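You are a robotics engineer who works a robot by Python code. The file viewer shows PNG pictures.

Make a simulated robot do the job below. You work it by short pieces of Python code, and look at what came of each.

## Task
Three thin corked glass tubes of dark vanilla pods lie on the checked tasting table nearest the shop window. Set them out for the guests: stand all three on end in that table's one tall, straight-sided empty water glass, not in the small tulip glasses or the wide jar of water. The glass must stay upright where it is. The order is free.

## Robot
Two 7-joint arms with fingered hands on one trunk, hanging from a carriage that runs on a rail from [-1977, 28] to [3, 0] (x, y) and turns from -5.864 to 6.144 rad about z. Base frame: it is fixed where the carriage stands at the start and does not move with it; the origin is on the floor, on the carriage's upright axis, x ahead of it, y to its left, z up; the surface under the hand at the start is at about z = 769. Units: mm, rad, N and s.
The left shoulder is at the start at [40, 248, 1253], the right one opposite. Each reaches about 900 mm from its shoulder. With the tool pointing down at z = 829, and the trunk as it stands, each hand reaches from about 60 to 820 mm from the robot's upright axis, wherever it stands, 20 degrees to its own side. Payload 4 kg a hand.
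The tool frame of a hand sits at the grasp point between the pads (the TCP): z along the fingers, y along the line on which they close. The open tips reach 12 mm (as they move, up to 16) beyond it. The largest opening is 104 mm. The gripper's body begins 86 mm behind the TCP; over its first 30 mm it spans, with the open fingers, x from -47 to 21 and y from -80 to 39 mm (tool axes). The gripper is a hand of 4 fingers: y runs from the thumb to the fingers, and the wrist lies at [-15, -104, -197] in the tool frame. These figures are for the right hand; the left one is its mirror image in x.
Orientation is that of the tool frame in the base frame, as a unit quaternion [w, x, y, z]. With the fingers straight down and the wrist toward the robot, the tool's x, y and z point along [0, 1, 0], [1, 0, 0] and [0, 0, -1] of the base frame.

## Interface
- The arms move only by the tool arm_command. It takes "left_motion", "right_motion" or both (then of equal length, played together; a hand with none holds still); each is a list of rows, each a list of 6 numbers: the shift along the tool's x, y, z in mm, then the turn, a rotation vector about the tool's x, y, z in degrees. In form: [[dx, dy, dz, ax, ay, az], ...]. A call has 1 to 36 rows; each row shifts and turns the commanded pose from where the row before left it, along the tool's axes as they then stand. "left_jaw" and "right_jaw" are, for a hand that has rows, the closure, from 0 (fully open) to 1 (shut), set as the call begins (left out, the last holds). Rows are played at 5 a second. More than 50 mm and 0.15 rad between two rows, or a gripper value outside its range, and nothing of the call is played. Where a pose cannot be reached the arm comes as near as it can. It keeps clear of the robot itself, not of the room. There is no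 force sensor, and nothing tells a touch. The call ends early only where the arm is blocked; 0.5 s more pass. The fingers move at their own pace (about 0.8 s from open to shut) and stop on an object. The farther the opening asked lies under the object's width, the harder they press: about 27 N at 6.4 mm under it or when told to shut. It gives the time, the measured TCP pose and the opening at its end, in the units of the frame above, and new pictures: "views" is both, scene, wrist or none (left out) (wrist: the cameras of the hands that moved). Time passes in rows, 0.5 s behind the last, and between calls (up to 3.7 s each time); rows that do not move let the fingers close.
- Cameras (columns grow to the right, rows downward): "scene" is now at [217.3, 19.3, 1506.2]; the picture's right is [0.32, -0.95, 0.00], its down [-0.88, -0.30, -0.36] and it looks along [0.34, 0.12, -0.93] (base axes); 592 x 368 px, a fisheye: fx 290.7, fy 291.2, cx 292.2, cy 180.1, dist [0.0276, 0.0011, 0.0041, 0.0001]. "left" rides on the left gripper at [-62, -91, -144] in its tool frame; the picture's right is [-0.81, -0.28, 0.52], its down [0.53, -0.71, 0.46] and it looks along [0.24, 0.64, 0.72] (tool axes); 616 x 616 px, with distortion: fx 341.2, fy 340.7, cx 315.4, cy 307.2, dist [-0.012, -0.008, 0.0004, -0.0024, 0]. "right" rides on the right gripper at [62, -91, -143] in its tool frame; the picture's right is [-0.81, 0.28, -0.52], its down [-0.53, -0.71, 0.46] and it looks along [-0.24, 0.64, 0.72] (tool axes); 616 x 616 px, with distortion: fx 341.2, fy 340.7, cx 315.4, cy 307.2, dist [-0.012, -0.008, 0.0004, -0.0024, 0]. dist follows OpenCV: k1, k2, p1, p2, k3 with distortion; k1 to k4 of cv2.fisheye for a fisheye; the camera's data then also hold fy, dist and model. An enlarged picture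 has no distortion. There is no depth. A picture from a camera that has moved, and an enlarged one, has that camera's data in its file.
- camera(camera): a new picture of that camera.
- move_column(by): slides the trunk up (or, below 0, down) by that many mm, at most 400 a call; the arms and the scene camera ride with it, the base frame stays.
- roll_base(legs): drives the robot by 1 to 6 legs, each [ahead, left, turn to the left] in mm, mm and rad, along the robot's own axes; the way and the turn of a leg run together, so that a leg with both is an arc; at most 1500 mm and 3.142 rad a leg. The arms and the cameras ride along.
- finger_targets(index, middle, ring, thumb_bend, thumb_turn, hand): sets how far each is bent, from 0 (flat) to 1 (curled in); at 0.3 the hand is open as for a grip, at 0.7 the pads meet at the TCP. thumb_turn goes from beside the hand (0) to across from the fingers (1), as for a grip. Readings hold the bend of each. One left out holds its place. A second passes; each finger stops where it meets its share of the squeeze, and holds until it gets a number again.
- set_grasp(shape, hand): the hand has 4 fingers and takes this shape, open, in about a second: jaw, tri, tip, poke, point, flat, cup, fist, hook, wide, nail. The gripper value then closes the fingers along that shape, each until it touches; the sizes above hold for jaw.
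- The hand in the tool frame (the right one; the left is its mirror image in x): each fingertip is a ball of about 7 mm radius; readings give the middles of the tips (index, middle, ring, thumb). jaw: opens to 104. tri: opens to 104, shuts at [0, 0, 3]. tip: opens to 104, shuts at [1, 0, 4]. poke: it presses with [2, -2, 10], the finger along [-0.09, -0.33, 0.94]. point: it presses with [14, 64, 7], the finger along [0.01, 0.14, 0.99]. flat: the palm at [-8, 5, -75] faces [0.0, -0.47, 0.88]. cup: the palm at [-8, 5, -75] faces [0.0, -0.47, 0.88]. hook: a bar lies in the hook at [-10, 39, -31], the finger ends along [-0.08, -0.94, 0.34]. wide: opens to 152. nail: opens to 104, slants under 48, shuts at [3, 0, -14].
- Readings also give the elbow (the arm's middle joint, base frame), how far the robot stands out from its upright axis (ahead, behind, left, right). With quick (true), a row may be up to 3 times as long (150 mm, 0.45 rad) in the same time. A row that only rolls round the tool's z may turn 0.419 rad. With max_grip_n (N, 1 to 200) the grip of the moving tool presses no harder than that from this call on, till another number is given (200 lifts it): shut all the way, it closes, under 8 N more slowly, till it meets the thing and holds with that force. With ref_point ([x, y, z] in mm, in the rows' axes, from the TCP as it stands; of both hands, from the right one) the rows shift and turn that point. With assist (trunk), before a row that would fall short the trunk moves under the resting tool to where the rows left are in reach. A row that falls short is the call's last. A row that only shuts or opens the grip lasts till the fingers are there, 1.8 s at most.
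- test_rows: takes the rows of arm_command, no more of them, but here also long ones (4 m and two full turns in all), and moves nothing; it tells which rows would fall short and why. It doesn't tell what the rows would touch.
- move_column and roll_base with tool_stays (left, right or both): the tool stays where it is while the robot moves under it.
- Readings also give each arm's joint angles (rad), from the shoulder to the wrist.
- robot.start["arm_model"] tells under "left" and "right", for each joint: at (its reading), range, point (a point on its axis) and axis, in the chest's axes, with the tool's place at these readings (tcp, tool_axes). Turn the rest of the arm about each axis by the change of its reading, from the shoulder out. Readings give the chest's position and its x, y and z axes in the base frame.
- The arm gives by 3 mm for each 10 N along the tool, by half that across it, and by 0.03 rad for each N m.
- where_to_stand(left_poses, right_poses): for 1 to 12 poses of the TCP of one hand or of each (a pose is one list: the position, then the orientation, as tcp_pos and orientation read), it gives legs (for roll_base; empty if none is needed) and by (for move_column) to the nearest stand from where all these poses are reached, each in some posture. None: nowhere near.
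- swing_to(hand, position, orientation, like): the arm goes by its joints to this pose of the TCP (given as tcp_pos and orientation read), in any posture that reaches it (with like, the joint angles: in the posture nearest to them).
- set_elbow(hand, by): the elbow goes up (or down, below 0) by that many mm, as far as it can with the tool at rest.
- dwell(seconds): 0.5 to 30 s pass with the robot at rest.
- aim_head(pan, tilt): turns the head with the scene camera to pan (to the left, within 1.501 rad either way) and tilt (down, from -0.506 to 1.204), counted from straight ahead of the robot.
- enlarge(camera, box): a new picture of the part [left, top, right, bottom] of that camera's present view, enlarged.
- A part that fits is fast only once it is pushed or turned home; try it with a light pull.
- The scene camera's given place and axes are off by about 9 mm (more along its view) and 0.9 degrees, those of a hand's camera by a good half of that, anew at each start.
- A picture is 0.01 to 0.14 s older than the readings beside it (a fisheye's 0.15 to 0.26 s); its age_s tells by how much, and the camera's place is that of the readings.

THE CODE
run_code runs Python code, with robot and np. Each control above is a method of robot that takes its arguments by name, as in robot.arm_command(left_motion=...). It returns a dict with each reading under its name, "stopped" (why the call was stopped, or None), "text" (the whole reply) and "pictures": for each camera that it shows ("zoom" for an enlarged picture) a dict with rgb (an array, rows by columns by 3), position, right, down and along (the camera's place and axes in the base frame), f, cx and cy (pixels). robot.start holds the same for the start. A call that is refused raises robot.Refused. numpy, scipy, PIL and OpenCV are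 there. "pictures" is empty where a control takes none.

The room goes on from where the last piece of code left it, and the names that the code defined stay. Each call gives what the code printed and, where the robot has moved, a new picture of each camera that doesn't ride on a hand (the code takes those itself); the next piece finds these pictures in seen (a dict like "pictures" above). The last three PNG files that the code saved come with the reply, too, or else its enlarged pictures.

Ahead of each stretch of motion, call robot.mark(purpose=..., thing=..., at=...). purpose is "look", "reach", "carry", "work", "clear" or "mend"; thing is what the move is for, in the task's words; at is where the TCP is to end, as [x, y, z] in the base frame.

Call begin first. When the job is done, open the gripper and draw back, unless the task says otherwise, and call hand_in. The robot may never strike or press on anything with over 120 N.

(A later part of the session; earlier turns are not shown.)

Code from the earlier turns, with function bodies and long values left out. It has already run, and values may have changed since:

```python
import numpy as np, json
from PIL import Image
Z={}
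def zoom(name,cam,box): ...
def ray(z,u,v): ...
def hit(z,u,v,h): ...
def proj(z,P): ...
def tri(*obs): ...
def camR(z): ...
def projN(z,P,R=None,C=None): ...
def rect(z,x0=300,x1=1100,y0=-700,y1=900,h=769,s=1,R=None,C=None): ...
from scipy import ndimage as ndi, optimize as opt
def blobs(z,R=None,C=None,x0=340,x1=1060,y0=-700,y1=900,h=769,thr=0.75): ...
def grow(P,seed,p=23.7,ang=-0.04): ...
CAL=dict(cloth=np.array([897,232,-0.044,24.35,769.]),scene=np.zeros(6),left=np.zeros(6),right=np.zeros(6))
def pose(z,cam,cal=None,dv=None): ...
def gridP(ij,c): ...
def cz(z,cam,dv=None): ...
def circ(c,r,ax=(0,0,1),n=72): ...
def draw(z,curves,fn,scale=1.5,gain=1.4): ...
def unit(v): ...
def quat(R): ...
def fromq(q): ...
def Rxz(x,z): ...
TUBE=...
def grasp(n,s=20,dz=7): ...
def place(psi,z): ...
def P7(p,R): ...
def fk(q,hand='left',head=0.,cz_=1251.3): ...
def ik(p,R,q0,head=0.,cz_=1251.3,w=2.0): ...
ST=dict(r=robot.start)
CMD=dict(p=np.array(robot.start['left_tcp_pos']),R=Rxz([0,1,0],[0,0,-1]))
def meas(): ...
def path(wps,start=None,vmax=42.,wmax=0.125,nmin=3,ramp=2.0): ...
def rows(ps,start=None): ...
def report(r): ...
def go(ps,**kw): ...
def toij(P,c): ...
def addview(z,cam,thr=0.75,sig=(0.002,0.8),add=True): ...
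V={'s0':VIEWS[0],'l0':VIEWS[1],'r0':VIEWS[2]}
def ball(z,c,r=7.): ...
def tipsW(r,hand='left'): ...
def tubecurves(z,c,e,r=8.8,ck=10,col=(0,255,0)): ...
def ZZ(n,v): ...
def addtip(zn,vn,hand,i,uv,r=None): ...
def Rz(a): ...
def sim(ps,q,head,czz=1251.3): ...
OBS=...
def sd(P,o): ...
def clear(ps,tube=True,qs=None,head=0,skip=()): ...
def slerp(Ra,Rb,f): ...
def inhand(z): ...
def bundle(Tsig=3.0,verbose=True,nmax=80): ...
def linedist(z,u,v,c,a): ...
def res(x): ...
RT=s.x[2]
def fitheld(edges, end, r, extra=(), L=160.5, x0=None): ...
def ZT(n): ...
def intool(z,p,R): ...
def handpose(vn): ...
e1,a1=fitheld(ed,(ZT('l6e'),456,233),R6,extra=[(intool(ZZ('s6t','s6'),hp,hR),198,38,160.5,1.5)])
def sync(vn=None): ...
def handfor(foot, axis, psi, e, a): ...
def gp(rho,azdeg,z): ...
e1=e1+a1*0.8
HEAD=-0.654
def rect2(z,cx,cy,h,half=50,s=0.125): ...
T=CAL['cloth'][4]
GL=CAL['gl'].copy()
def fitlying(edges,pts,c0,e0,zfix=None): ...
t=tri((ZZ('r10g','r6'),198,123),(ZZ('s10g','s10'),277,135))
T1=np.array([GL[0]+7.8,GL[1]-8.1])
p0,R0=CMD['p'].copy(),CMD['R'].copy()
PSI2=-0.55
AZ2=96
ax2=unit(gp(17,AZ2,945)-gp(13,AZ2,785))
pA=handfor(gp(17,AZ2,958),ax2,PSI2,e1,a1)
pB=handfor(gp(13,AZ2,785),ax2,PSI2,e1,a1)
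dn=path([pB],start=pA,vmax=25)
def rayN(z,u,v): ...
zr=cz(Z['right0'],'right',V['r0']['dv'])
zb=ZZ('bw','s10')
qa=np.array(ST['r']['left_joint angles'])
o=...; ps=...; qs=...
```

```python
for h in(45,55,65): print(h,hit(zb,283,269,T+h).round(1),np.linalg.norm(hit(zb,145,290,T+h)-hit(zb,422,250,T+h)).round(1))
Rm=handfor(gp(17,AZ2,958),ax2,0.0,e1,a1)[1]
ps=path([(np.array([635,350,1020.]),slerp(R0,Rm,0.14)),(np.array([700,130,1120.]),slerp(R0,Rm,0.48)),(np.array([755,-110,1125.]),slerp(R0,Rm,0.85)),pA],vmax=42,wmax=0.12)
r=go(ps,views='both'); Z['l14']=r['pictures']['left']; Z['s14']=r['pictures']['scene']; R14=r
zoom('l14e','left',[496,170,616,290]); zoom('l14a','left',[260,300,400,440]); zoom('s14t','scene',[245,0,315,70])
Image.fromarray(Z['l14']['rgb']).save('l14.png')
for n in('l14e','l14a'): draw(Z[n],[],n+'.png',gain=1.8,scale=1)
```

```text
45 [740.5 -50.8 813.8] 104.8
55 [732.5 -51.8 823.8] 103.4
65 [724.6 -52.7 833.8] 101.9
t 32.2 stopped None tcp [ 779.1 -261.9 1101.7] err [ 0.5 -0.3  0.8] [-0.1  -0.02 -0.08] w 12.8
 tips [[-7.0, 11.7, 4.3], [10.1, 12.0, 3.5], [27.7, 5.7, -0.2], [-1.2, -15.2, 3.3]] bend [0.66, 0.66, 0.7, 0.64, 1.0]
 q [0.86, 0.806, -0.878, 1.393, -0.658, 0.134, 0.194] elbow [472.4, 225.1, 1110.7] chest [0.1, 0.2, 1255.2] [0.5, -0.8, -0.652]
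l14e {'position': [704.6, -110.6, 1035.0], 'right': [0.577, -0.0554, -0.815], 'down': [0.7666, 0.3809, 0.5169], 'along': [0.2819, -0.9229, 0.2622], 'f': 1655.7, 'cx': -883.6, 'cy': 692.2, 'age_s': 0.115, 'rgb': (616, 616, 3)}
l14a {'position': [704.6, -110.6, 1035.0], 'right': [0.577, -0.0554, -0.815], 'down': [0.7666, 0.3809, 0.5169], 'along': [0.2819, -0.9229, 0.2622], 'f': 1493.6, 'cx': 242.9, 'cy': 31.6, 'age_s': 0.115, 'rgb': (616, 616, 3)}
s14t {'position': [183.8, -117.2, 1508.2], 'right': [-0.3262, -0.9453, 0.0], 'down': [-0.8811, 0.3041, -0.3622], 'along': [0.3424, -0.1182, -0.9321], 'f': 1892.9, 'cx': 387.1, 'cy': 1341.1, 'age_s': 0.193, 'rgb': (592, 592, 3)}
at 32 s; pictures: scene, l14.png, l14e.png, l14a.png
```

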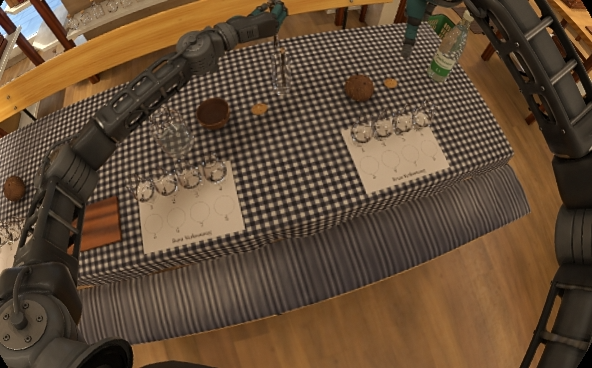

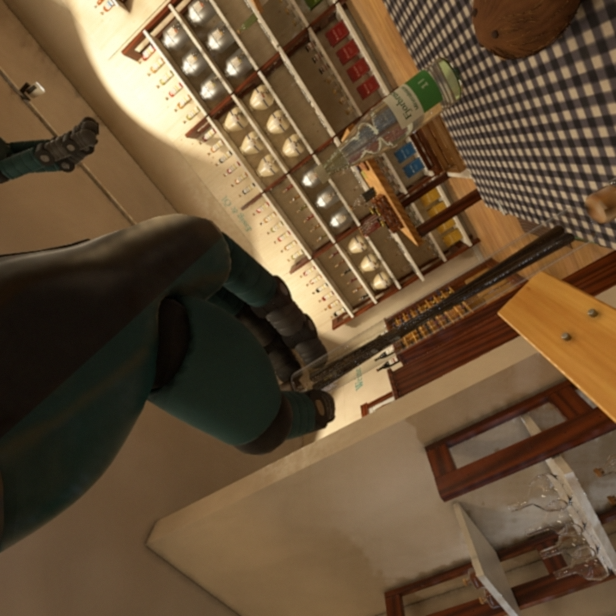

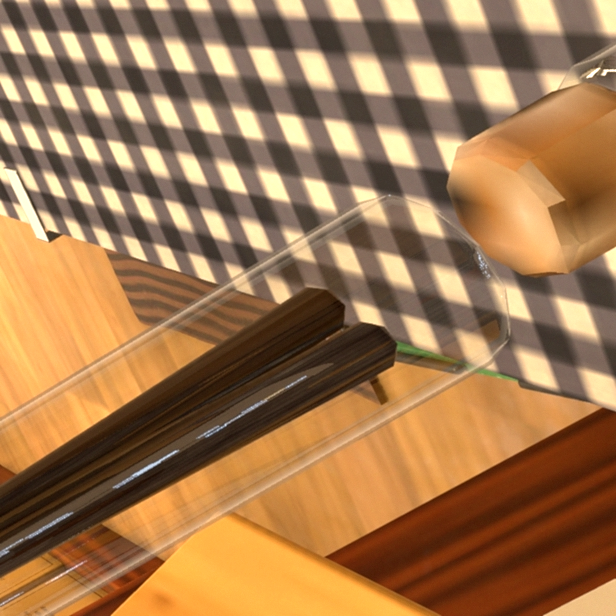

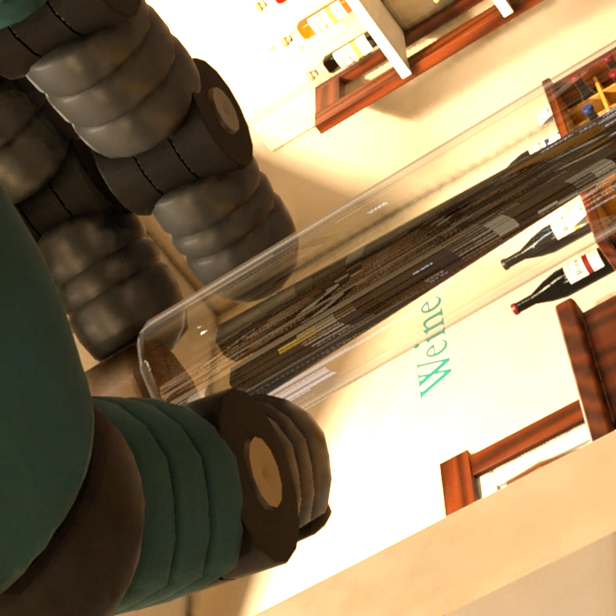

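```python
V['s14']=addview(Z['s14'],'scene',add=False); V['l14']=addview(Z['l14'],'left',add=False)
Z['r14']=robot.camera(camera='right')['pictures']['right']; V['r14']=addview(Z['r14'],'right',add=False)
hp,hR=handpose('l14'); print(hp.round(1),R14['left_tcp_pos'])
zoom('r14g','right',[0,165,90,255]); zoom('s14g','scene',[255,15,305,65])
ed=[(ZT('l14e'),[(0,421),(200,306),(365,205),(165,552),(330,452),(495,358)]),(ZT('l14a'),[(150,322),(300,231),(450,138),(600,46),(400,355),(500,300)])]
e2,a2=fitheld(ed,(ZT('l14e'),432,279),R14)
for n,v in(('r14g','r14'),('s14g','s14'),('l14e','l14')):
    z=ZZ(n,v); draw(z,[(circ(GL[:3],GL[3]),(255,0,0))]+tubecurves(z,hp+hR@(e2+a2*160),hp+hR@e2,RT)+tubecurves(z,[*T1,940],[*T1,780],RT,col=(0,255,255)),n+'.png',gain=1.8,scale=1.3)
```

```text
view scene 534 of 534 med 0.21 [ 0.01 -0.13  0.06] [-1.  -0.9 -1.2]
view left 53 of 53 med 0.1 [ 0.37  0.03 -0.19] [0.7 1.6 5.9]
view right 280 of 283 med 0.28 [ 0.17  0.15 -0.04] [ 2.3 -0.2  1.7]
[ 779.8 -260.7 1104.8] [779.1, -261.9, 1101.7]
r14g {'position': [462.2, -327.8, 1353.7], 'right': [-0.2756, -0.8102, 0.5172], 'down': [-0.8903, 0.0123, -0.4552], 'along': [0.3624, -0.5859, -0.7248], 'f': 2230.9, 'cx': 2093.4, 'cy': 954.1, 'age_s': 0.111, 'rgb': (616, 616, 3)}
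s14g {'position': [183.8, -117.2, 1508.2], 'right': [-0.3262, -0.9453, 0.0], 'down': [-0.8811, 0.3041, -0.3622], 'along': [0.3424, -0.1182, -0.9321], 'f': 2208.4, 'cx': 399.4, 'cy': 1453.7, 'age_s': 0.193, 'rgb': (592, 592, 3)}
bottom [-146.4    4.2   15.5] top [13.4 -2.3  2.1] res [ 0.8 -1.6 -0.3  1.8 -0.8 -0.3 -1.4 -0.4  1.8  3.3 -0.8  0.9  0.   0.
  0.   0.  -0.3] sd [1.257 0.95  1.629 0.008 0.014]
at 32 s; pictures: r14g.png, s14g.png, l14e.png
```

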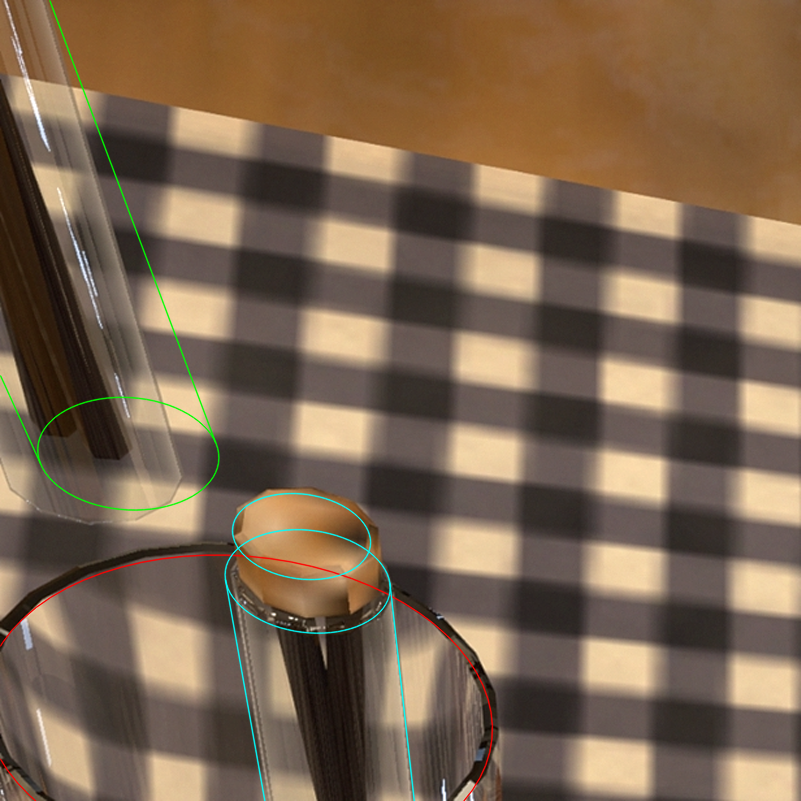

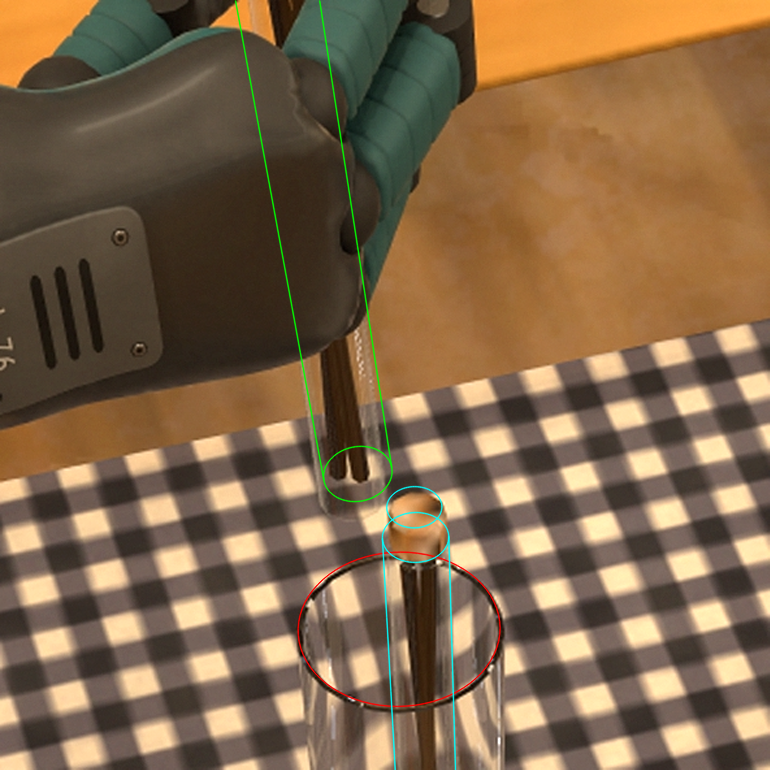

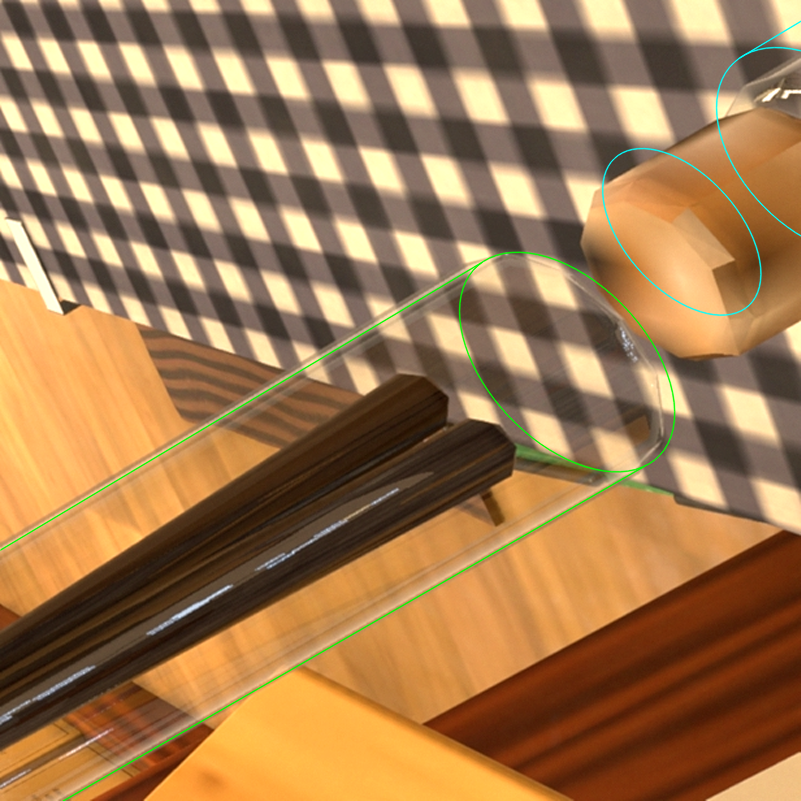

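```python
def local(vs,rims,pts,init,r,verbose=True):
    # vs: view names; rims: (zoom,view,points); pts: {name:[(zoom,view,u,v)]}
    names=list(pts); c=CAL['cloth']
    def un(x): return {n:x[6*i:6*i+6] for i,n in enumerate(vs)},{n:x[6*len(vs)+3*i:6*len(vs)+3*i+3] for i,n in enumerate(names)}
    def res(x,parts=False):
        dv,P=un(x); o=[];q={}
        for n in vs:
            v=V[n]; R,C=pose(v['z'],v['cam'],CAL,dv[n]); k=max(1,len(v['uv'])//40)
            o.append((projN(v['z'],gridP(v['ij'][::k],c),R,C)[0]-v['uv'][::k]).ravel()/0.6); o.append(dv[n][:3]/0.003); o.append(dv[n][3:]/1.5)
        for zn,vn,p in rims:
            z=cz(Z[zn],V[vn]['cam'],dv[vn]); e=np.array([np.linalg.norm(hit(z,u,v,GL[2])[:2]-GL[:2])-GL[3] for u,v in p]); o.append(e/0.4); q[zn]=e.round(1).tolist()
        for n in names:
            for zn,vn,u,v in pts[n]:
                z=cz(Z[zn],V[vn]['cam'],dv[vn]); e=np.cross(P[n]-z['position'],ray(z,u,v)); o.append(e/0.6); q[n+zn]=round(float(np.linalg.norm(e)),1)
        return q if parts else np.concatenate(o)
    s=opt.least_squares(res,np.concatenate([V[n]['dv'] for n in vs]+[init[n] for n in names]),x_scale='jac',loss='soft_l1',f_scale=2); dv,P=un(s.x)
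    for n in vs: V[n]['dv']=dv[n]
    if verbose:
        print({n:(np.degrees(d[:3]).round(2).tolist(),d[3:].round(1).tolist()) for n,d in dv.items()}); print(res(s.x,True))
        for n in names: print(n,(P[n]-GL[:3]).round(1))
    return P
k=1.3
rims=[('r14g','r14',np.array([(5,630),(60,585),(130,556),(200,547),(420,604),(465,650),(492,705),(493,745),(475,790)])/k),
      ('s14g','s14',np.array([(301,630),(312,595),(350,566),(470,573),(497,605),(502,640),(485,678),(440,704),(395,709),(350,699),(315,672)])/k)]
pts=dict(foot=[('r14g','r14',71,362),('s14g','s14',271,378),('l14e','l14',429,281)],T1=[('r14g','r14',235,410),('s14g','s14',319,393),('l14e','l14',508,209)])
P=local(['s14','r14','l14'],rims,pts,dict(foot=gp(17,96,958),T1=np.r_[T1,940]),R14)
hp,hR=handpose('l14'); print(hp.round(1),R14['left_tcp_pos'],'foot in tool',(hR.T@(P['foot']-hp)).round(1))
```

```text
{'s14': ([-0.09, 0.01, 0.07], [0.9, 0.8, 0.9]), 'r14': ([-0.01, 0.03, 0.0], [1.2, 1.3, -0.1]), 'l14': ([0.05, -0.06, 0.01], [-0.9, 0.4, 1.7])}
{'r14g': [0.2, 0.1, 0.4, 0.3, 0.3, -0.2, -0.1, 0.1, 0.5], 's14g': [-0.1, 0.3, -0.1, 0.3, 0.1, 0.1, 0.8, 0.5, 0.1, 0.2, -0.0], 'footr14g': 0.5, 'foots14g': 0.2, 'footl14e': 0.3, 'T1r14g': 0.5, 'T1s14g': 0.3, 'T1l14e': 0.4}
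foot [ 0.2 11.7 49.9]
T1 [ 8.  -7.8 31.5]
[ 778.6 -261.3 1101.5] [779.1, -261.9, 1101.7] foot in tool [-143.7    1.4   10.3]
at 32 s; pictures: none, as the robot has not moved
```

```python
T1=P['T1'][:2].copy(); OBS[-1]=('T1',T1[0],T1[1],9,T,940); OBS[[o[0] for o in OBS].index('bowl')]=('bowl',731,-52,52,T,827)
e2=hR.T@(P['foot']-hp); a2=unit(np.array([0,-1.7,3.6])-e2)
sync('l14')
ax2=unit(gp(16.5,AZ2,945)-gp(13,AZ2,785))
w1=handfor(gp(14.5,AZ2,935),ax2,PSI2,e2,a2); w2=handfor(gp(13.6,AZ2,818),ax2,PSI2,e2,a2); pB=handfor(gp(13,AZ2,784.3),ax2,PSI2,e2,a2)
ps=path([w1,w2],vmax=20,ramp=2.5); print(len(ps),pB[0])
print(robot.test_rows(left_motion=rows(ps+[pB]))['text'])
qs=[q for q,_ in sim(ps+[pB],np.array(ST['r']['left_joint angles']),HEAD)]; print(clear(ps+[pB],tube=False,qs=qs,head=HEAD,skip=('glass',)))
print(np.round([p+R@e2-GL[:3] for p,R in ps],1))
```

```text
10 [ 779.47126813 -266.29549545  928.22659188]
every row is in reach
left fingertips at the last pose, as now bent (base frame): [[777.0, -278.0, 921.0], [777.0, -279.0, 938.0], [777.0, -272.0, 955.0], [790.0, -255.0, 927.0]]
[('T1', (3, 10, 1)), ('bowl', (18, 10, 17)), ('tulip3', (43, 10, 24)), ('tulip2', (49, 10, 23)), ('jar', (53, 10, 25))]
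[[  0.1  11.8  46.2]
 [ -0.8  13.   35.2]
 [ -2.2  16.2  16.6]
 [ -2.9  17.7  -1.8]
 [ -2.9  17.6 -20.2]
 [ -2.5  16.5 -38.6]
 [ -2.   15.1 -57. ]
 [ -1.6  13.9 -75.4]
 [ -1.4  13.6 -86.4]
 [ -1.4  13.5 -90.1]]
at 32 s; pictures: scene
```

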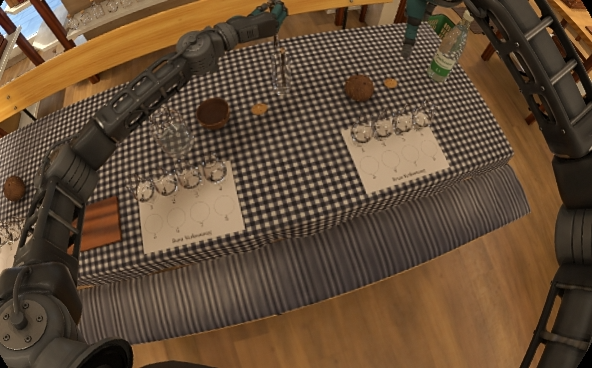

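```python
def footpath(e,Rt,way,zs,nrot=2):
    # way: list of foot points (falling z); zs: the foot's height at each row
    f0=CMD['p']+CMD['R']@e; W=np.array([f0]+list(way))[::-1]; out=[]
    for k,zz in enumerate(zs):
        R=slerp(CMD['R'],Rt,min(1,(k+1)/nrot)); f=np.array([np.interp(zz,W[:,2],W[:,0]),np.interp(zz,W[:,2],W[:,1]),zz]); out.append((f-R@e,R))
    return out
ps=footpath(e2,pB[1],[gp(14.5,AZ2,948),gp(14.3,AZ2,905),gp(13,AZ2,784.3)],[954,946,933,916,896,876,856,838,825,819])
print(np.round([p+R@e2-GL[:3] for p,R in ps],1).tolist())
r=go(ps,views='both'); Z['l15']=r['pictures']['left']; Z['s15']=r['pictures']['scene']; R15=r
zoom('r15g','right',[0,175,105,280]); zoom('l15a','left',[260,260,460,460]); zoom('s15g','scene',[250,28,315,98])
for n in('r15g','l15a','s15g'): draw(Z[n],[],n+'.png',gain=1.8,scale=1.2)
```

```text
[[-0.4, 12.6, 45.9], [-1.5, 14.4, 37.9], [-1.5, 14.4, 24.9], [-1.5, 14.3, 7.9], [-1.5, 14.1, -12.1], [-1.5, 13.9, -32.1], [-1.4, 13.7, -52.1], [-1.4, 13.5, -70.1], [-1.4, 13.4, -83.1], [-1.4, 13.3, -89.1]]
t 34.6 stopped None tcp [ 778.2 -264.2  961.4] err [-1.2  1.7 -1.5] [-0.36  0.03  0.12] w 11.1
 tips [[-5.4, 11.5, 4.5], [11.1, 12.1, 4.2], [27.7, 5.7, -0.2], [-0.4, -15.3, 2.9]] bend [0.66, 0.66, 0.7, 0.65, 1.0]
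 q [0.616, 0.539, -0.59, 1.119, -0.668, 0.337, -0.164] elbow [425.2, 177.4, 1036.5] chest [0.2, 0.2, 1255.2] [0.5, -0.8, -0.652]
r15g {'position': [462.3, -327.8, 1353.8], 'right': [-0.2758, -0.8102, 0.5171], 'down': [-0.8902, 0.0124, -0.4554], 'along': [0.3626, -0.5859, -0.7247], 'f': 1924.8, 'cx': 1804.7, 'cy': 765.2, 'age_s': 0.1, 'rgb': (616, 616, 3)}
l15a {'position': [702.4, -111.2, 904.2], 'right': [0.564, -0.0231, -0.8254], 'down': [0.7747, 0.361, 0.5192], 'along': [0.2859, -0.9323, 0.2215], 'f': 1042.1, 'cx': 169.4, 'cy': 145.1, 'age_s': 0.104, 'rgb': (616, 616, 3)}
s15g {'position': [183.9, -117.3, 1508.3], 'right': [-0.3263, -0.9453, 0.0], 'down': [-0.881, 0.3041, -0.3623], 'along': [0.3425, -0.1182, -0.9321], 'f': 2073.7, 'cx': 372.2, 'cy': 1191.2, 'age_s': 0.182, 'rgb': (592, 592, 3)}
at 35 s; pictures: scene, r15g.png, l15a.png, s15g.png
```

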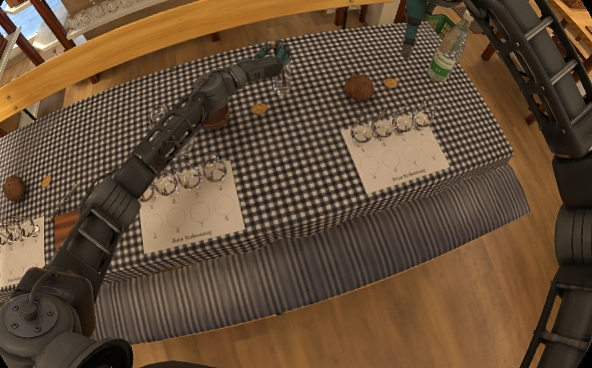

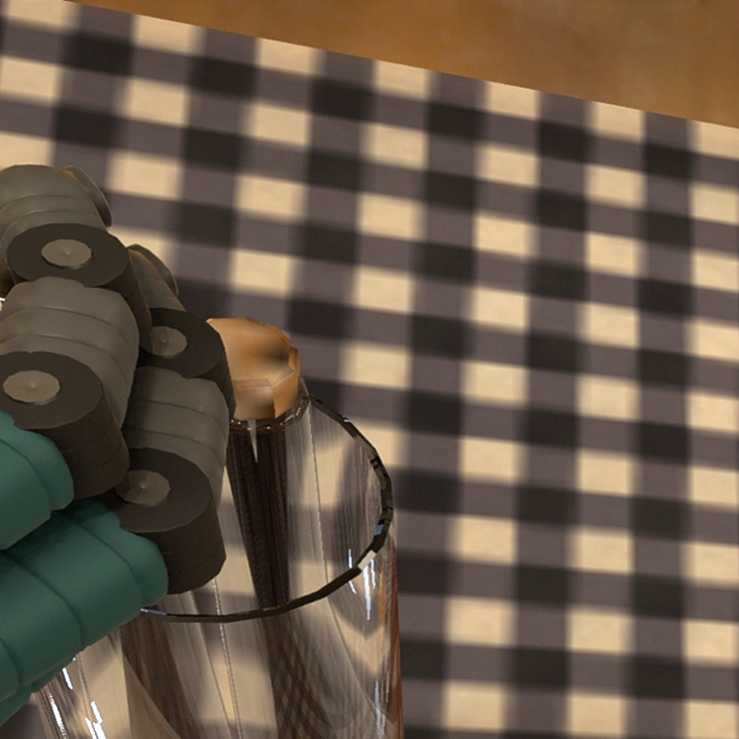

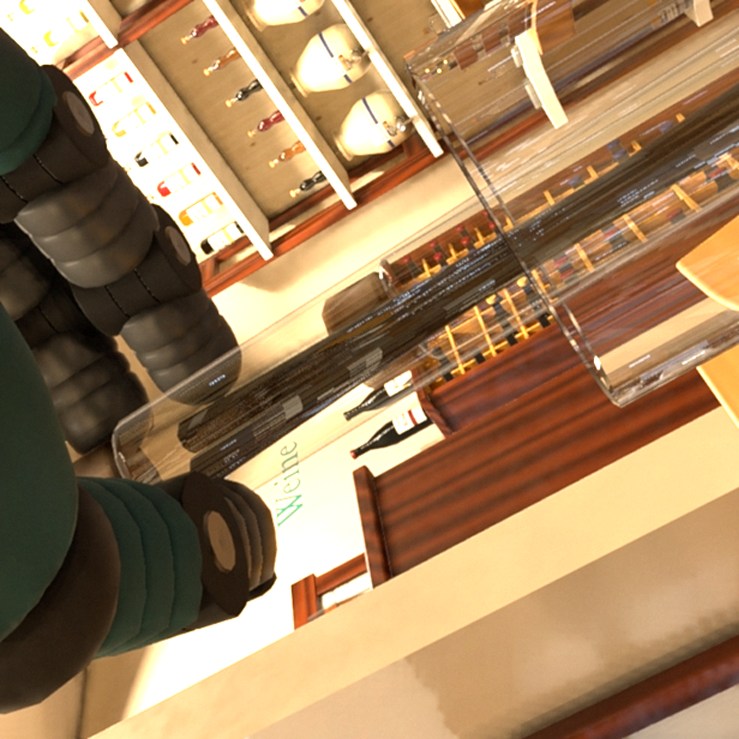

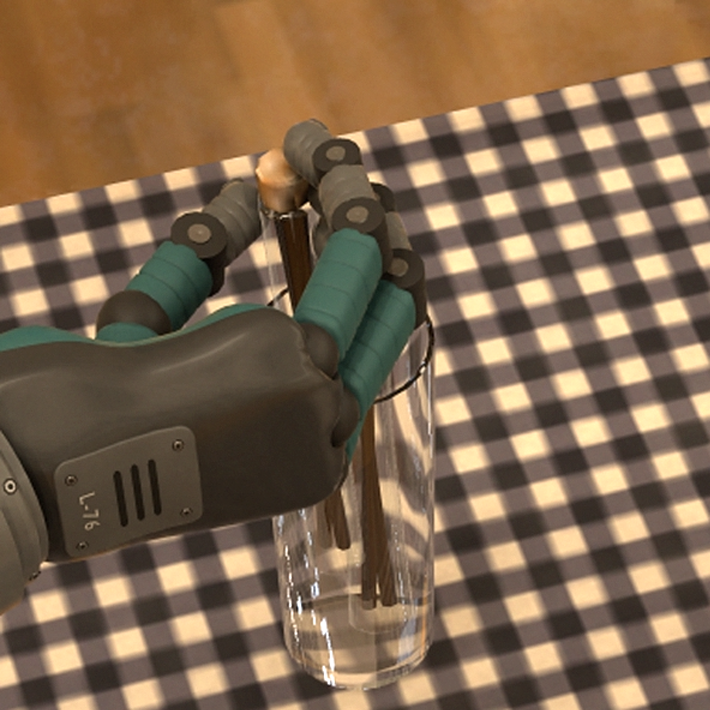

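```python
V['l15']=addview(Z['l15'],'left',add=False); V['s15']=dict(V['s14']); V['r15']=dict(V['r14'])
def rimfitL(zn,vn,pts):
    # rim seen edge-on by the left camera: fit its pose to cloth and rim together
    v=V[vn]; c=CAL['cloth']; ring=circ(GL[:3],GL[3],n=720)
    def res(d):
        R,C=pose(v['z'],'left',CAL,d); o=[(projN(v['z'],gridP(v['ij'],c),R,C)[0]-v['uv']).ravel()/0.8,d[:3]/0.003,d[3:]/1.5]
        z=Z[zn]; uv,dep=projN(z,ring,R,C); e=[]
        for p in pts:
            A=uv[:-1];B=uv[1:];t=np.clip(((p-A)*(B-A)).sum(1)/((B-A)**2).sum(1),0,1);dd=np.linalg.norm(A+t[:,None]*(B-A)-p,axis=1);i=dd.argmin();e.append(dd[i]*dep[i]/z['f']/0.3)
        return np.concatenate(o+[e])
    s=opt.least_squares(res,np.zeros(6),x_scale=[.003]*3+[1.5]*3); v['dv']=s.x; print(np.degrees(s.x[:3]).round(2),s.x[3:].round(1),(s.fun[-len(pts):]*0.3).round(1))
rimfitL('l15a','l15',np.array([(409,68),(440,112),(500,220),(560,310),(617,403),(600,385)])/1.2)
hp,hR=handpose('l15'); print(hp.round(1),R15['left_tcp_pos'],'foot',(hp+hR@e2-GL[:3]).round(1),'top',(hp+hR@(e2+160*a2)-GL[:3]).round(1))
for n,v in(('l15a','l15'),('s15g','s15')):
    z=ZZ(n,v); draw(z,[(circ(GL[:3],GL[3]),(255,0,0))]+tubecurves(z,hp+hR@(e2+a2*160),hp+hR@e2,RT)+tubecurves(z,[*T1,940],[*T1,780],RT,col=(0,255,255)),n+'.png',gain=1.4,scale=1.3)
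```

```text
view left 59 of 71 med 0.24 [ 0.05  0.11 -0.35] [ 3.4 -0.5  1.5]
[-0.1  -0.04 -0.12] [ 1.9 -2.5 -0.5] [0.1 0.6 0.  0.3 0.9 0.8]
[ 780.  -267.2  961.8] [778.2, -264.2, 961.4] foot [ -0.8  11.  -90.2] top [-1.3 15.6 69.7]
at 35 s; pictures: l15a.png, s15g.png
```

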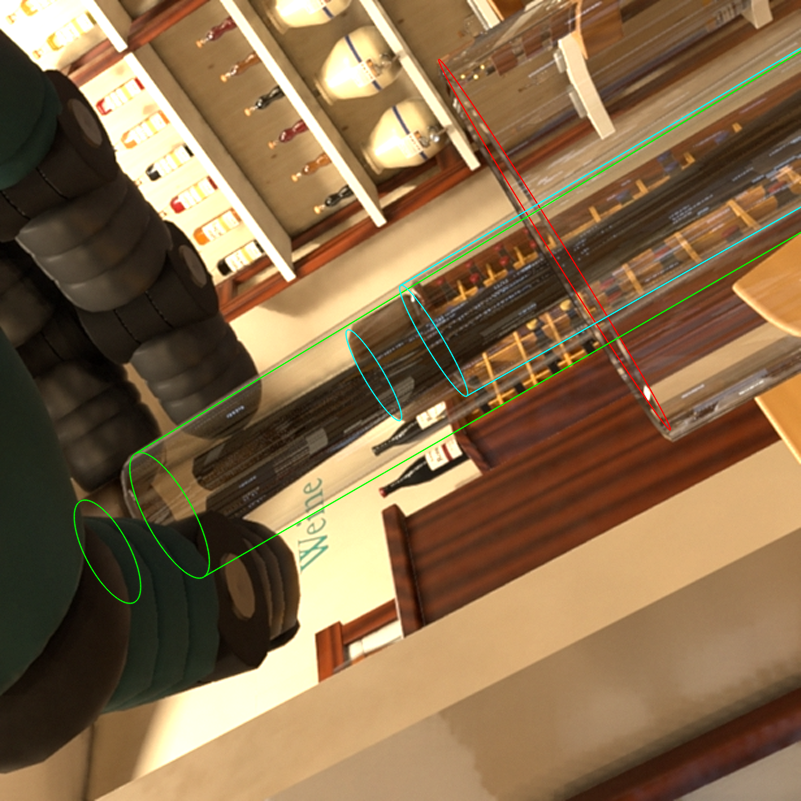

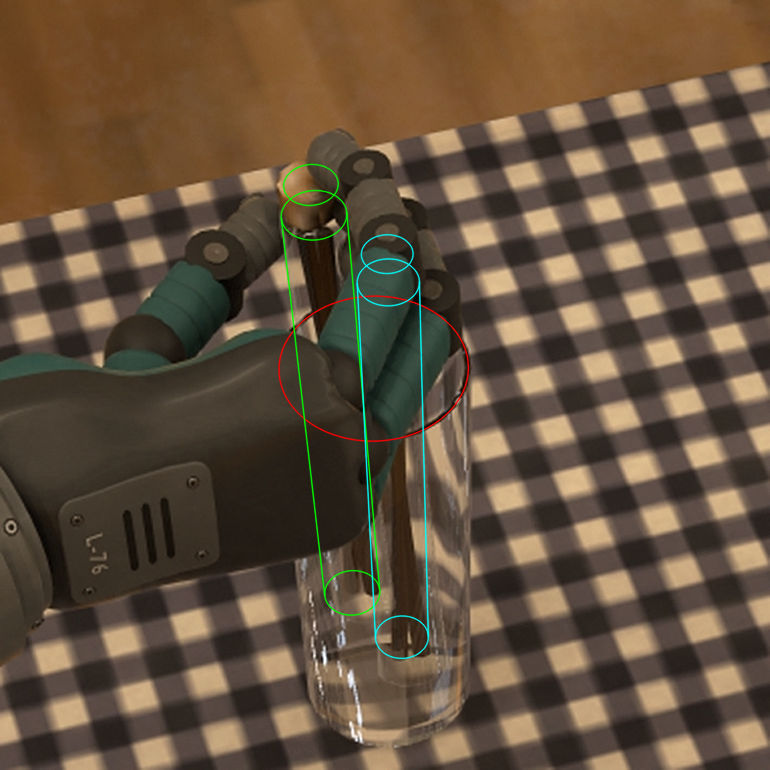

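```python
p0,R0=CMD['p'].copy(),CMD['R'].copy()
ps=[(p0+np.array([0,0.2,0])*f+[0,0,-33.6*f],R0) for f in(0.2,0.5,0.8,0.95,1.0)]
r=go(ps,views='both'); Z['l16']=r['pictures']['left']; Z['s16']=r['pictures']['scene']; R16=r
zoom('r16g','right',[0,190,105,295]); zoom('l16a','left',[250,260,430,440]); zoom('s16g','scene',[250,33,315,98])
for n in('r16g','l16a','s16g'): draw(Z[n],[],n+'.png',gain=1.8,scale=1.2)
```

```text
t 36.1 stopped None tcp [ 779.9 -266.7  930.3] err [ 0.5 -1.   1. ] [-0.36  0.03  0.12] w 11.0
 tips [[-5.8, 11.7, 4.3], [11.1, 12.1, 4.2], [27.7, 5.7, -0.2], [-0.4, -15.3, 2.9]] bend [0.66, 0.66, 0.7, 0.65, 1.0]
 q [0.597, 0.459, -0.524, 1.007, -0.66, 0.41, -0.274] elbow [412.9, 160.6, 1022.2] chest [0.3, 0.2, 1255.2] [0.5, -0.8, -0.652]
r16g {'position': [462.3, -327.8, 1353.8], 'right': [-0.2758, -0.8103, 0.517], 'down': [-0.8902, 0.0124, -0.4555], 'along': [0.3626, -0.5858, -0.7247], 'f': 1929.3, 'cx': 1807.0, 'cy': 680.1, 'age_s': 0.089, 'rgb': (616, 616, 3)}
l16a {'position': [703.9, -112.2, 871.3], 'right': [0.5611, -0.0235, -0.8274], 'down': [0.7765, 0.3613, 0.5163], 'along': [0.2868, -0.9322, 0.2209], 'f': 1160.5, 'cx': 222.8, 'cy': 161.3, 'age_s': 0.093, 'rgb': (616, 616, 3)}
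s16g {'position': [183.9, -117.3, 1508.3], 'right': [-0.3263, -0.9453, 0.0], 'down': [-0.881, 0.3041, -0.3623], 'along': [0.3425, -0.1182, -0.9321], 'f': 2208.4, 'cx': 376.7, 'cy': 1224.8, 'age_s': 0.171, 'rgb': (592, 592, 3)}
at 36 s; pictures: scene, r16g.png, l16a.png, s16g.png
```

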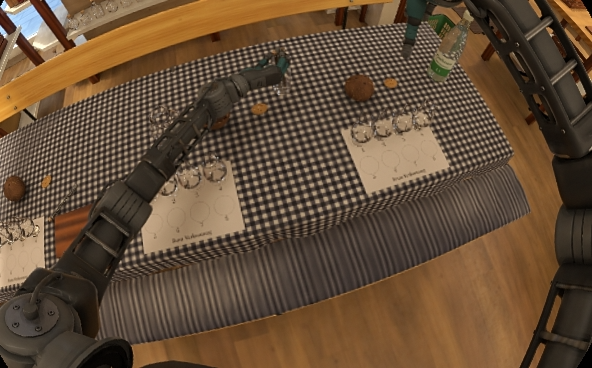

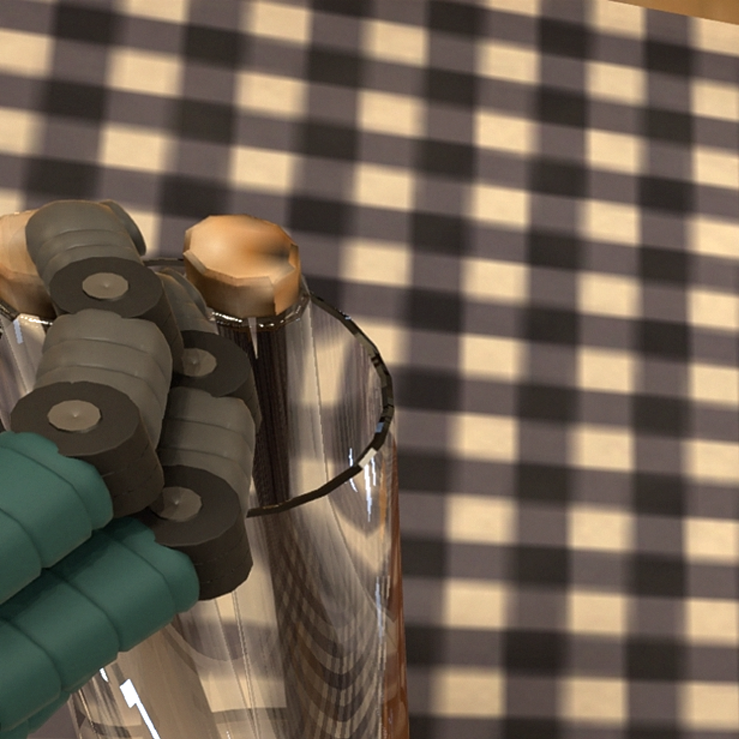

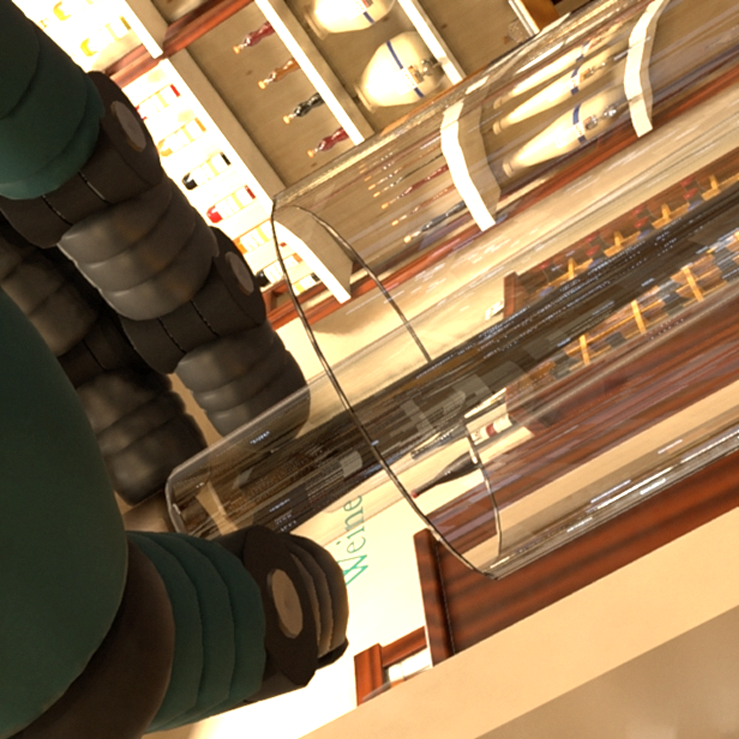

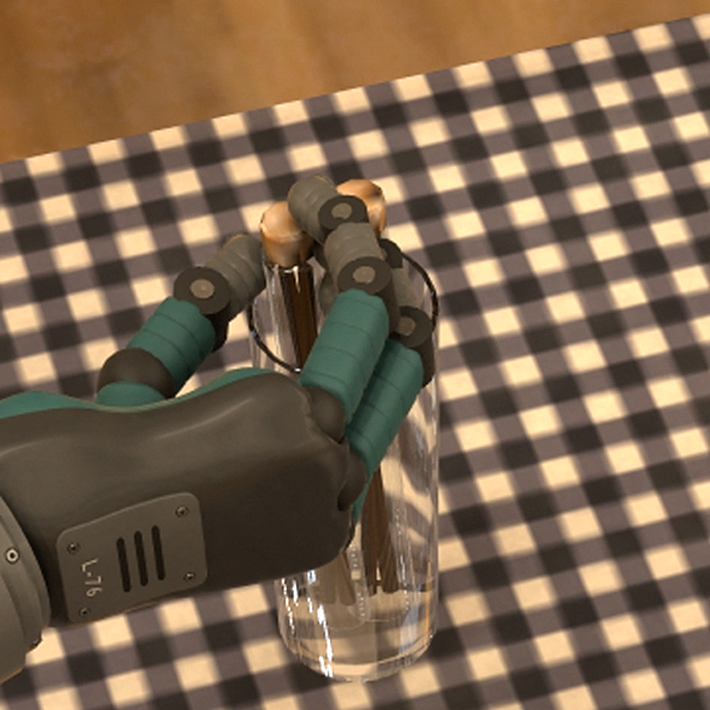

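```python
r=go([(CMD['p']+[0,0,-3.2],CMD['R'])])
robot.mark(purpose='clear',thing='second vanilla tube, standing in the glass',at=[float(v) for v in CMD['p']+[0,0,60]])
r=go([(CMD['p'],CMD['R'])],left_jaw=0.73,views='both'); Z['l17']=r['pictures']['left']; Z['s17']=r['pictures']['scene']; R17=r
zoom('r17g','right',[0,190,105,295]); zoom('l17a','left',[250,260,430,440]); zoom('s17g','scene',[250,33,315,98])
for n in('r17g','l17a','s17g'): draw(Z[n],[],n+'.png',gain=1.8,scale=1.2)
```

```text
t 36.8 stopped None tcp [ 778.4 -266.2  926.5] err [-1.  -0.5  0.4] [-0.36  0.03  0.12] w 10.6
 tips [[-5.8, 11.7, 4.3], [11.1, 12.1, 4.2], [27.7, 5.7, -0.2], [-0.4, -15.3, 2.9]] bend [0.66, 0.66, 0.7, 0.65, 1.0]
 q [0.595, 0.452, -0.517, 0.997, -0.66, 0.419, -0.286] elbow [410.3, 159.3, 1024.0] chest [0.3, 0.2, 1255.2] [0.5, -0.8, -0.652]
t 37.9 stopped None tcp [ 778.2 -266.4  926.5] err [-1.2 -0.7  0.4] [-0.36  0.03  0.12] w 26.3
 tips [[-6.0, 21.0, 4.1], [11.1, 20.9, 4.0], [27.7, 22.2, -0.3], [0.2, -22.4, 3.3]] bend [0.59, 0.59, 0.59, 0.59, 1.0]
 q [0.595, 0.452, -0.517, 0.997, -0.66, 0.417, -0.286] elbow [410.3, 159.3, 1024.0] chest [0.3, 0.2, 1255.2] [0.5, -0.8, -0.652]
r17g {'position': [462.3, -327.9, 1353.8], 'right': [-0.2758, -0.8102, 0.517], 'down': [-0.8902, 0.0124, -0.4555], 'along': [0.3626, -0.5859, -0.7247], 'f': 1929.3, 'cx': 1807.0, 'cy': 680.1, 'age_s': 0.086, 'rgb': (616, 616, 3)}
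l17a {'position': [703.4, -111.3, 868.4], 'right': [0.563, -0.0216, -0.8261], 'down': [0.775, 0.3609, 0.5187], 'along': [0.287, -0.9324, 0.22], 'f': 1160.5, 'cx': 222.8, 'cy': 161.3, 'age_s': 0.091, 'rgb': (616, 616, 3)}
s17g {'position': [184.0, -117.3, 1508.3], 'right': [-0.3263, -0.9453, 0.0], 'down': [-0.881, 0.3041, -0.3624], 'along': [0.3425, -0.1182, -0.932], 'f': 2208.4, 'cx': 376.7, 'cy': 1224.8, 'age_s': 0.169, 'rgb': (592, 592, 3)}
at 38 s; pictures: scene, r17g.png, l17a.png, s17g.png
```

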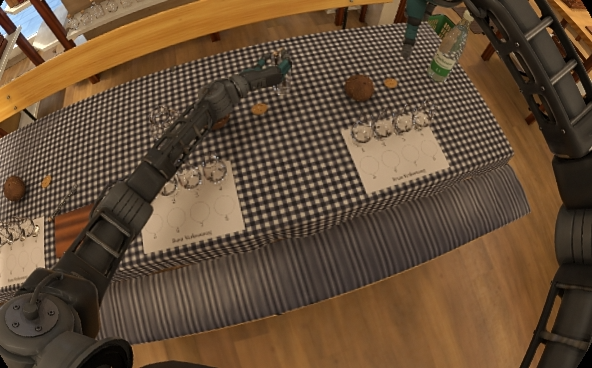

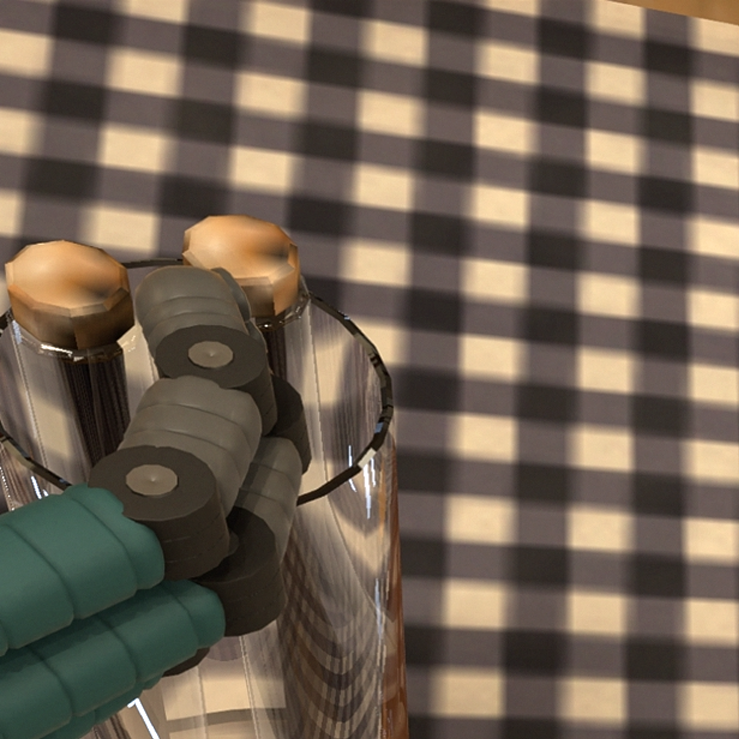

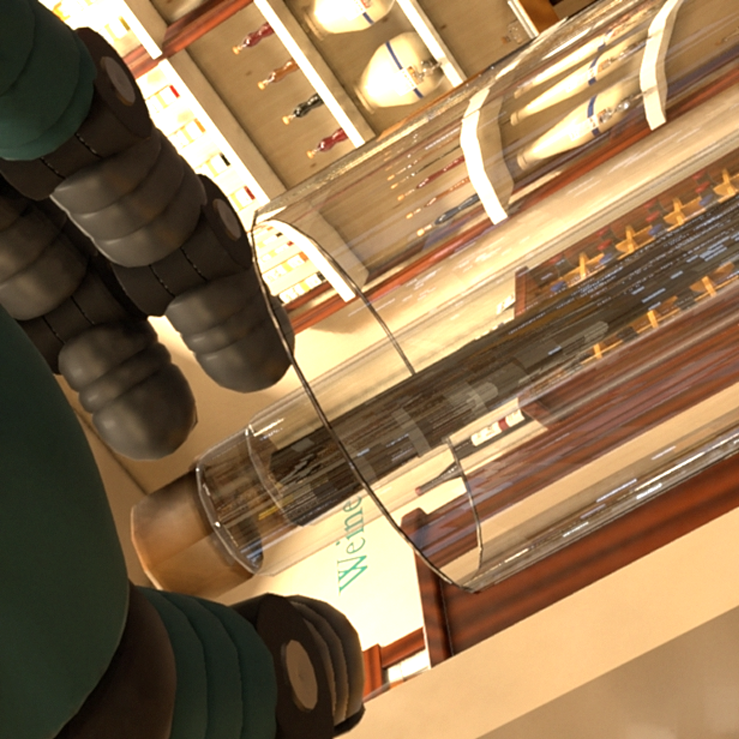

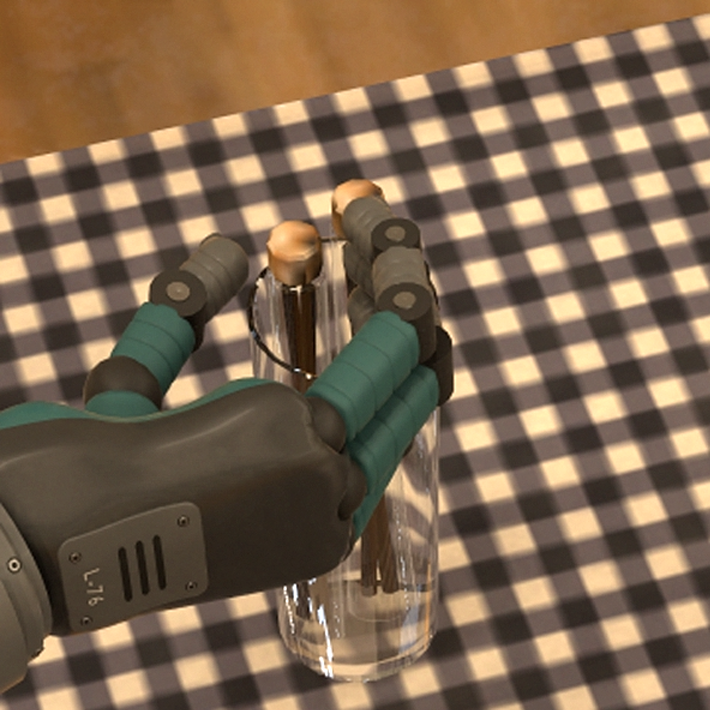

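```python
zoom('s17T','scene',[5,205,60,260])
z=ZZ('s17T','s14'); 
tl=np.array([568.5,668.5]); draw(z,[(circ([*tl,882],23),(0,255,0)),(circ([*tl,T],22),(255,0,0)),(circ([*tl,T+48],33),(0,255,255))],'t1.png',gain=1.8,scale=1.2)
z=ZZ('tuL','s0'); draw(z,[(circ([*tl,882],23),(0,255,0)),(circ([*tl,T],22),(255,0,0)),(circ([*tl,T+48],33),(0,255,255))],'t2.png',gain=1.8,scale=1.2)
TUBE['A']=(np.array([586.5,594.3,778.]),np.array([676.5,462.2,778.]))
sync(); p0,R0=CMD['p'].copy(),CMD['R'].copy()
OBS.append(('T2',GL[0]-2,GL[1]+13,9,T,940))
pg,Rg=grasp('A',s=56,dz=4.6); pg=pg+Rg[:,1]*2
qa=np.array(ST['r']['left_joint angles'])
for f1,f2 in((0.2,0.65),(0.3,0.75)):
    ps=path([(p0+[-3,1,60],R0),(np.array([765,-100,1075.]),slerp(R0,Rg,f1)),(np.array([705,260,1040.]),slerp(R0,Rg,f2)),(pg+[0,0,62],Rg)],vmax=45,wmax=0.13)
    t=robot.test_rows(left_motion=rows(ps)+[[0,0,62,0,0,0],[0,24,0,0,0,0],[39,0,0,0,0,0]]); print(len(ps),t['text'])
    o=sim(ps+[(pg,Rg)],qa,HEAD); qs=[q for q,_ in o]; print(np.c_[np.round(qs[::3]+[qs[-1]],2),[fk(q,'left',HEAD)[2][3].round() for q in qs[::3]+[qs[-1]]]].tolist())
    print(clear(ps[2:]+[(pg,Rg)],tube=False,qs=qs[2:],head=HEAD))
```

```text
s17T {'position': [184.0, -117.3, 1508.3], 'right': [-0.3263, -0.9453, 0.0], 'down': [-0.881, 0.3041, -0.3624], 'along': [0.3425, -0.1182, -0.932], 'f': 1239.6, 'cx': 1832.3, 'cy': -25.1, 'age_s': 0.169, 'rgb': (592, 592, 3)}
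27 every row is in reach
left fingertips at the last pose, as now bent (base frame): [[638.0, 603.0, 784.0], [628.0, 617.0, 784.0], [620.0, 632.0, 788.0], [598.0, 583.0, 784.0]]
[[0.6, 0.48, -0.55, 1.05, -0.66, 0.38, -0.24, 415.0, 167.0, 1023.0], [0.61, 0.79, -0.69, 1.48, -0.57, 0.05, 0.07, 440.0, 250.0, 1066.0], [0.27, 0.95, -0.38, 1.82, -0.47, -0.26, 0.24, 404.0, 329.0, 1069.0], [-0.04, 0.94, -0.07, 2.01, -0.42, -0.53, 0.39, 360.0, 366.0, 1058.0], [-0.34, 0.86, 0.27, 2.16, -0.28, -0.74, 0.46, 305.0, 397.0, 1049.0], [-0.55, 0.72, 0.6, 2.25, -0.06, -0.89, 0.48, 243.0, 414.0, 1041.0], [-0.65, 0.61, 0.86, 2.21, 0.2, -1.01, 0.48, 199.0, 419.0, 1038.0], [-0.68, 0.53, 1.0, 2.03, 0.37, -1.07, 0.49, 172.0, 414.0, 1033.0], [-0.66, 0.52, 1.06, 1.72, 0.5, -1.08, 0.48, 175.0, 413.0, 1031.0], [-0.58, 0.52, 0.99, 1.45, 0.49, -0.93, 0.45, 190.0, 399.0, 1017.0], [-0.58, 0.52, 0.99, 1.45, 0.49, -0.93, 0.45, 190.0, 399.0, 1017.0]]
[('tulip4', (50, 25, 12)), ('T2', (57, 0, 0)), ('T1', (61, 0, 0)), ('jar', (86, 3, 17)), ('glass', (92, 0, 0))]
29 every row is in reach
left fingertips at the last pose, as now bent (base frame): [[638.0, 603.0, 784.0], [629.0, 617.0, 784.0], [620.0, 632.0, 788.0], [599.0, 583.0, 785.0]]
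[[0.6, 0.48, -0.55, 1.05, -0.66, 0.38, -0.24, 415.0, 167.0, 1023.0], [0.62, 0.76, -0.69, 1.46, -0.56, 0.02, 0.06, 439.0, 239.0, 1062.0], [0.41, 0.84, -0.49, 1.74, -0.47, -0.33, 0.19, 415.0, 287.0, 1054.0], [0.24, 0.83, -0.31, 1.92, -0.43, -0.65, 0.32, 390.0, 308.0, 1039.0], [0.07, 0.81, -0.1, 2.06, -0.34, -0.93, 0.43, 361.0, 329.0, 1027.0], [-0.14, 0.75, 0.23, 2.18, -0.19, -1.13, 0.49, 318.0, 355.0, 1018.0], [-0.31, 0.63, 0.61, 2.22, 0.04, -1.26, 0.47, 266.0, 369.0, 1005.0], [-0.4, 0.52, 0.9, 2.13, 0.23, -1.31, 0.41, 225.0, 371.0, 996.0], [-0.45, 0.45, 1.06, 1.92, 0.34, -1.25, 0.36, 197.0, 369.0, 992.0], [-0.45, 0.46, 1.15, 1.62, 0.42, -1.16, 0.3, 198.0, 374.0, 995.0], [-0.41, 0.43, 1.09, 1.45, 0.4, -1.0, 0.28, 202.0, 361.0, 986.0]]
[('tulip4', (50, 27, 12)), ('T2', (58, 0, 0)), ('T1', (61, 0, 0)), ('jar', (88, 0, 24)), ('glass', (93, 0, 0))]
at 38 s; pictures: scene, t1.png, t2.png
```

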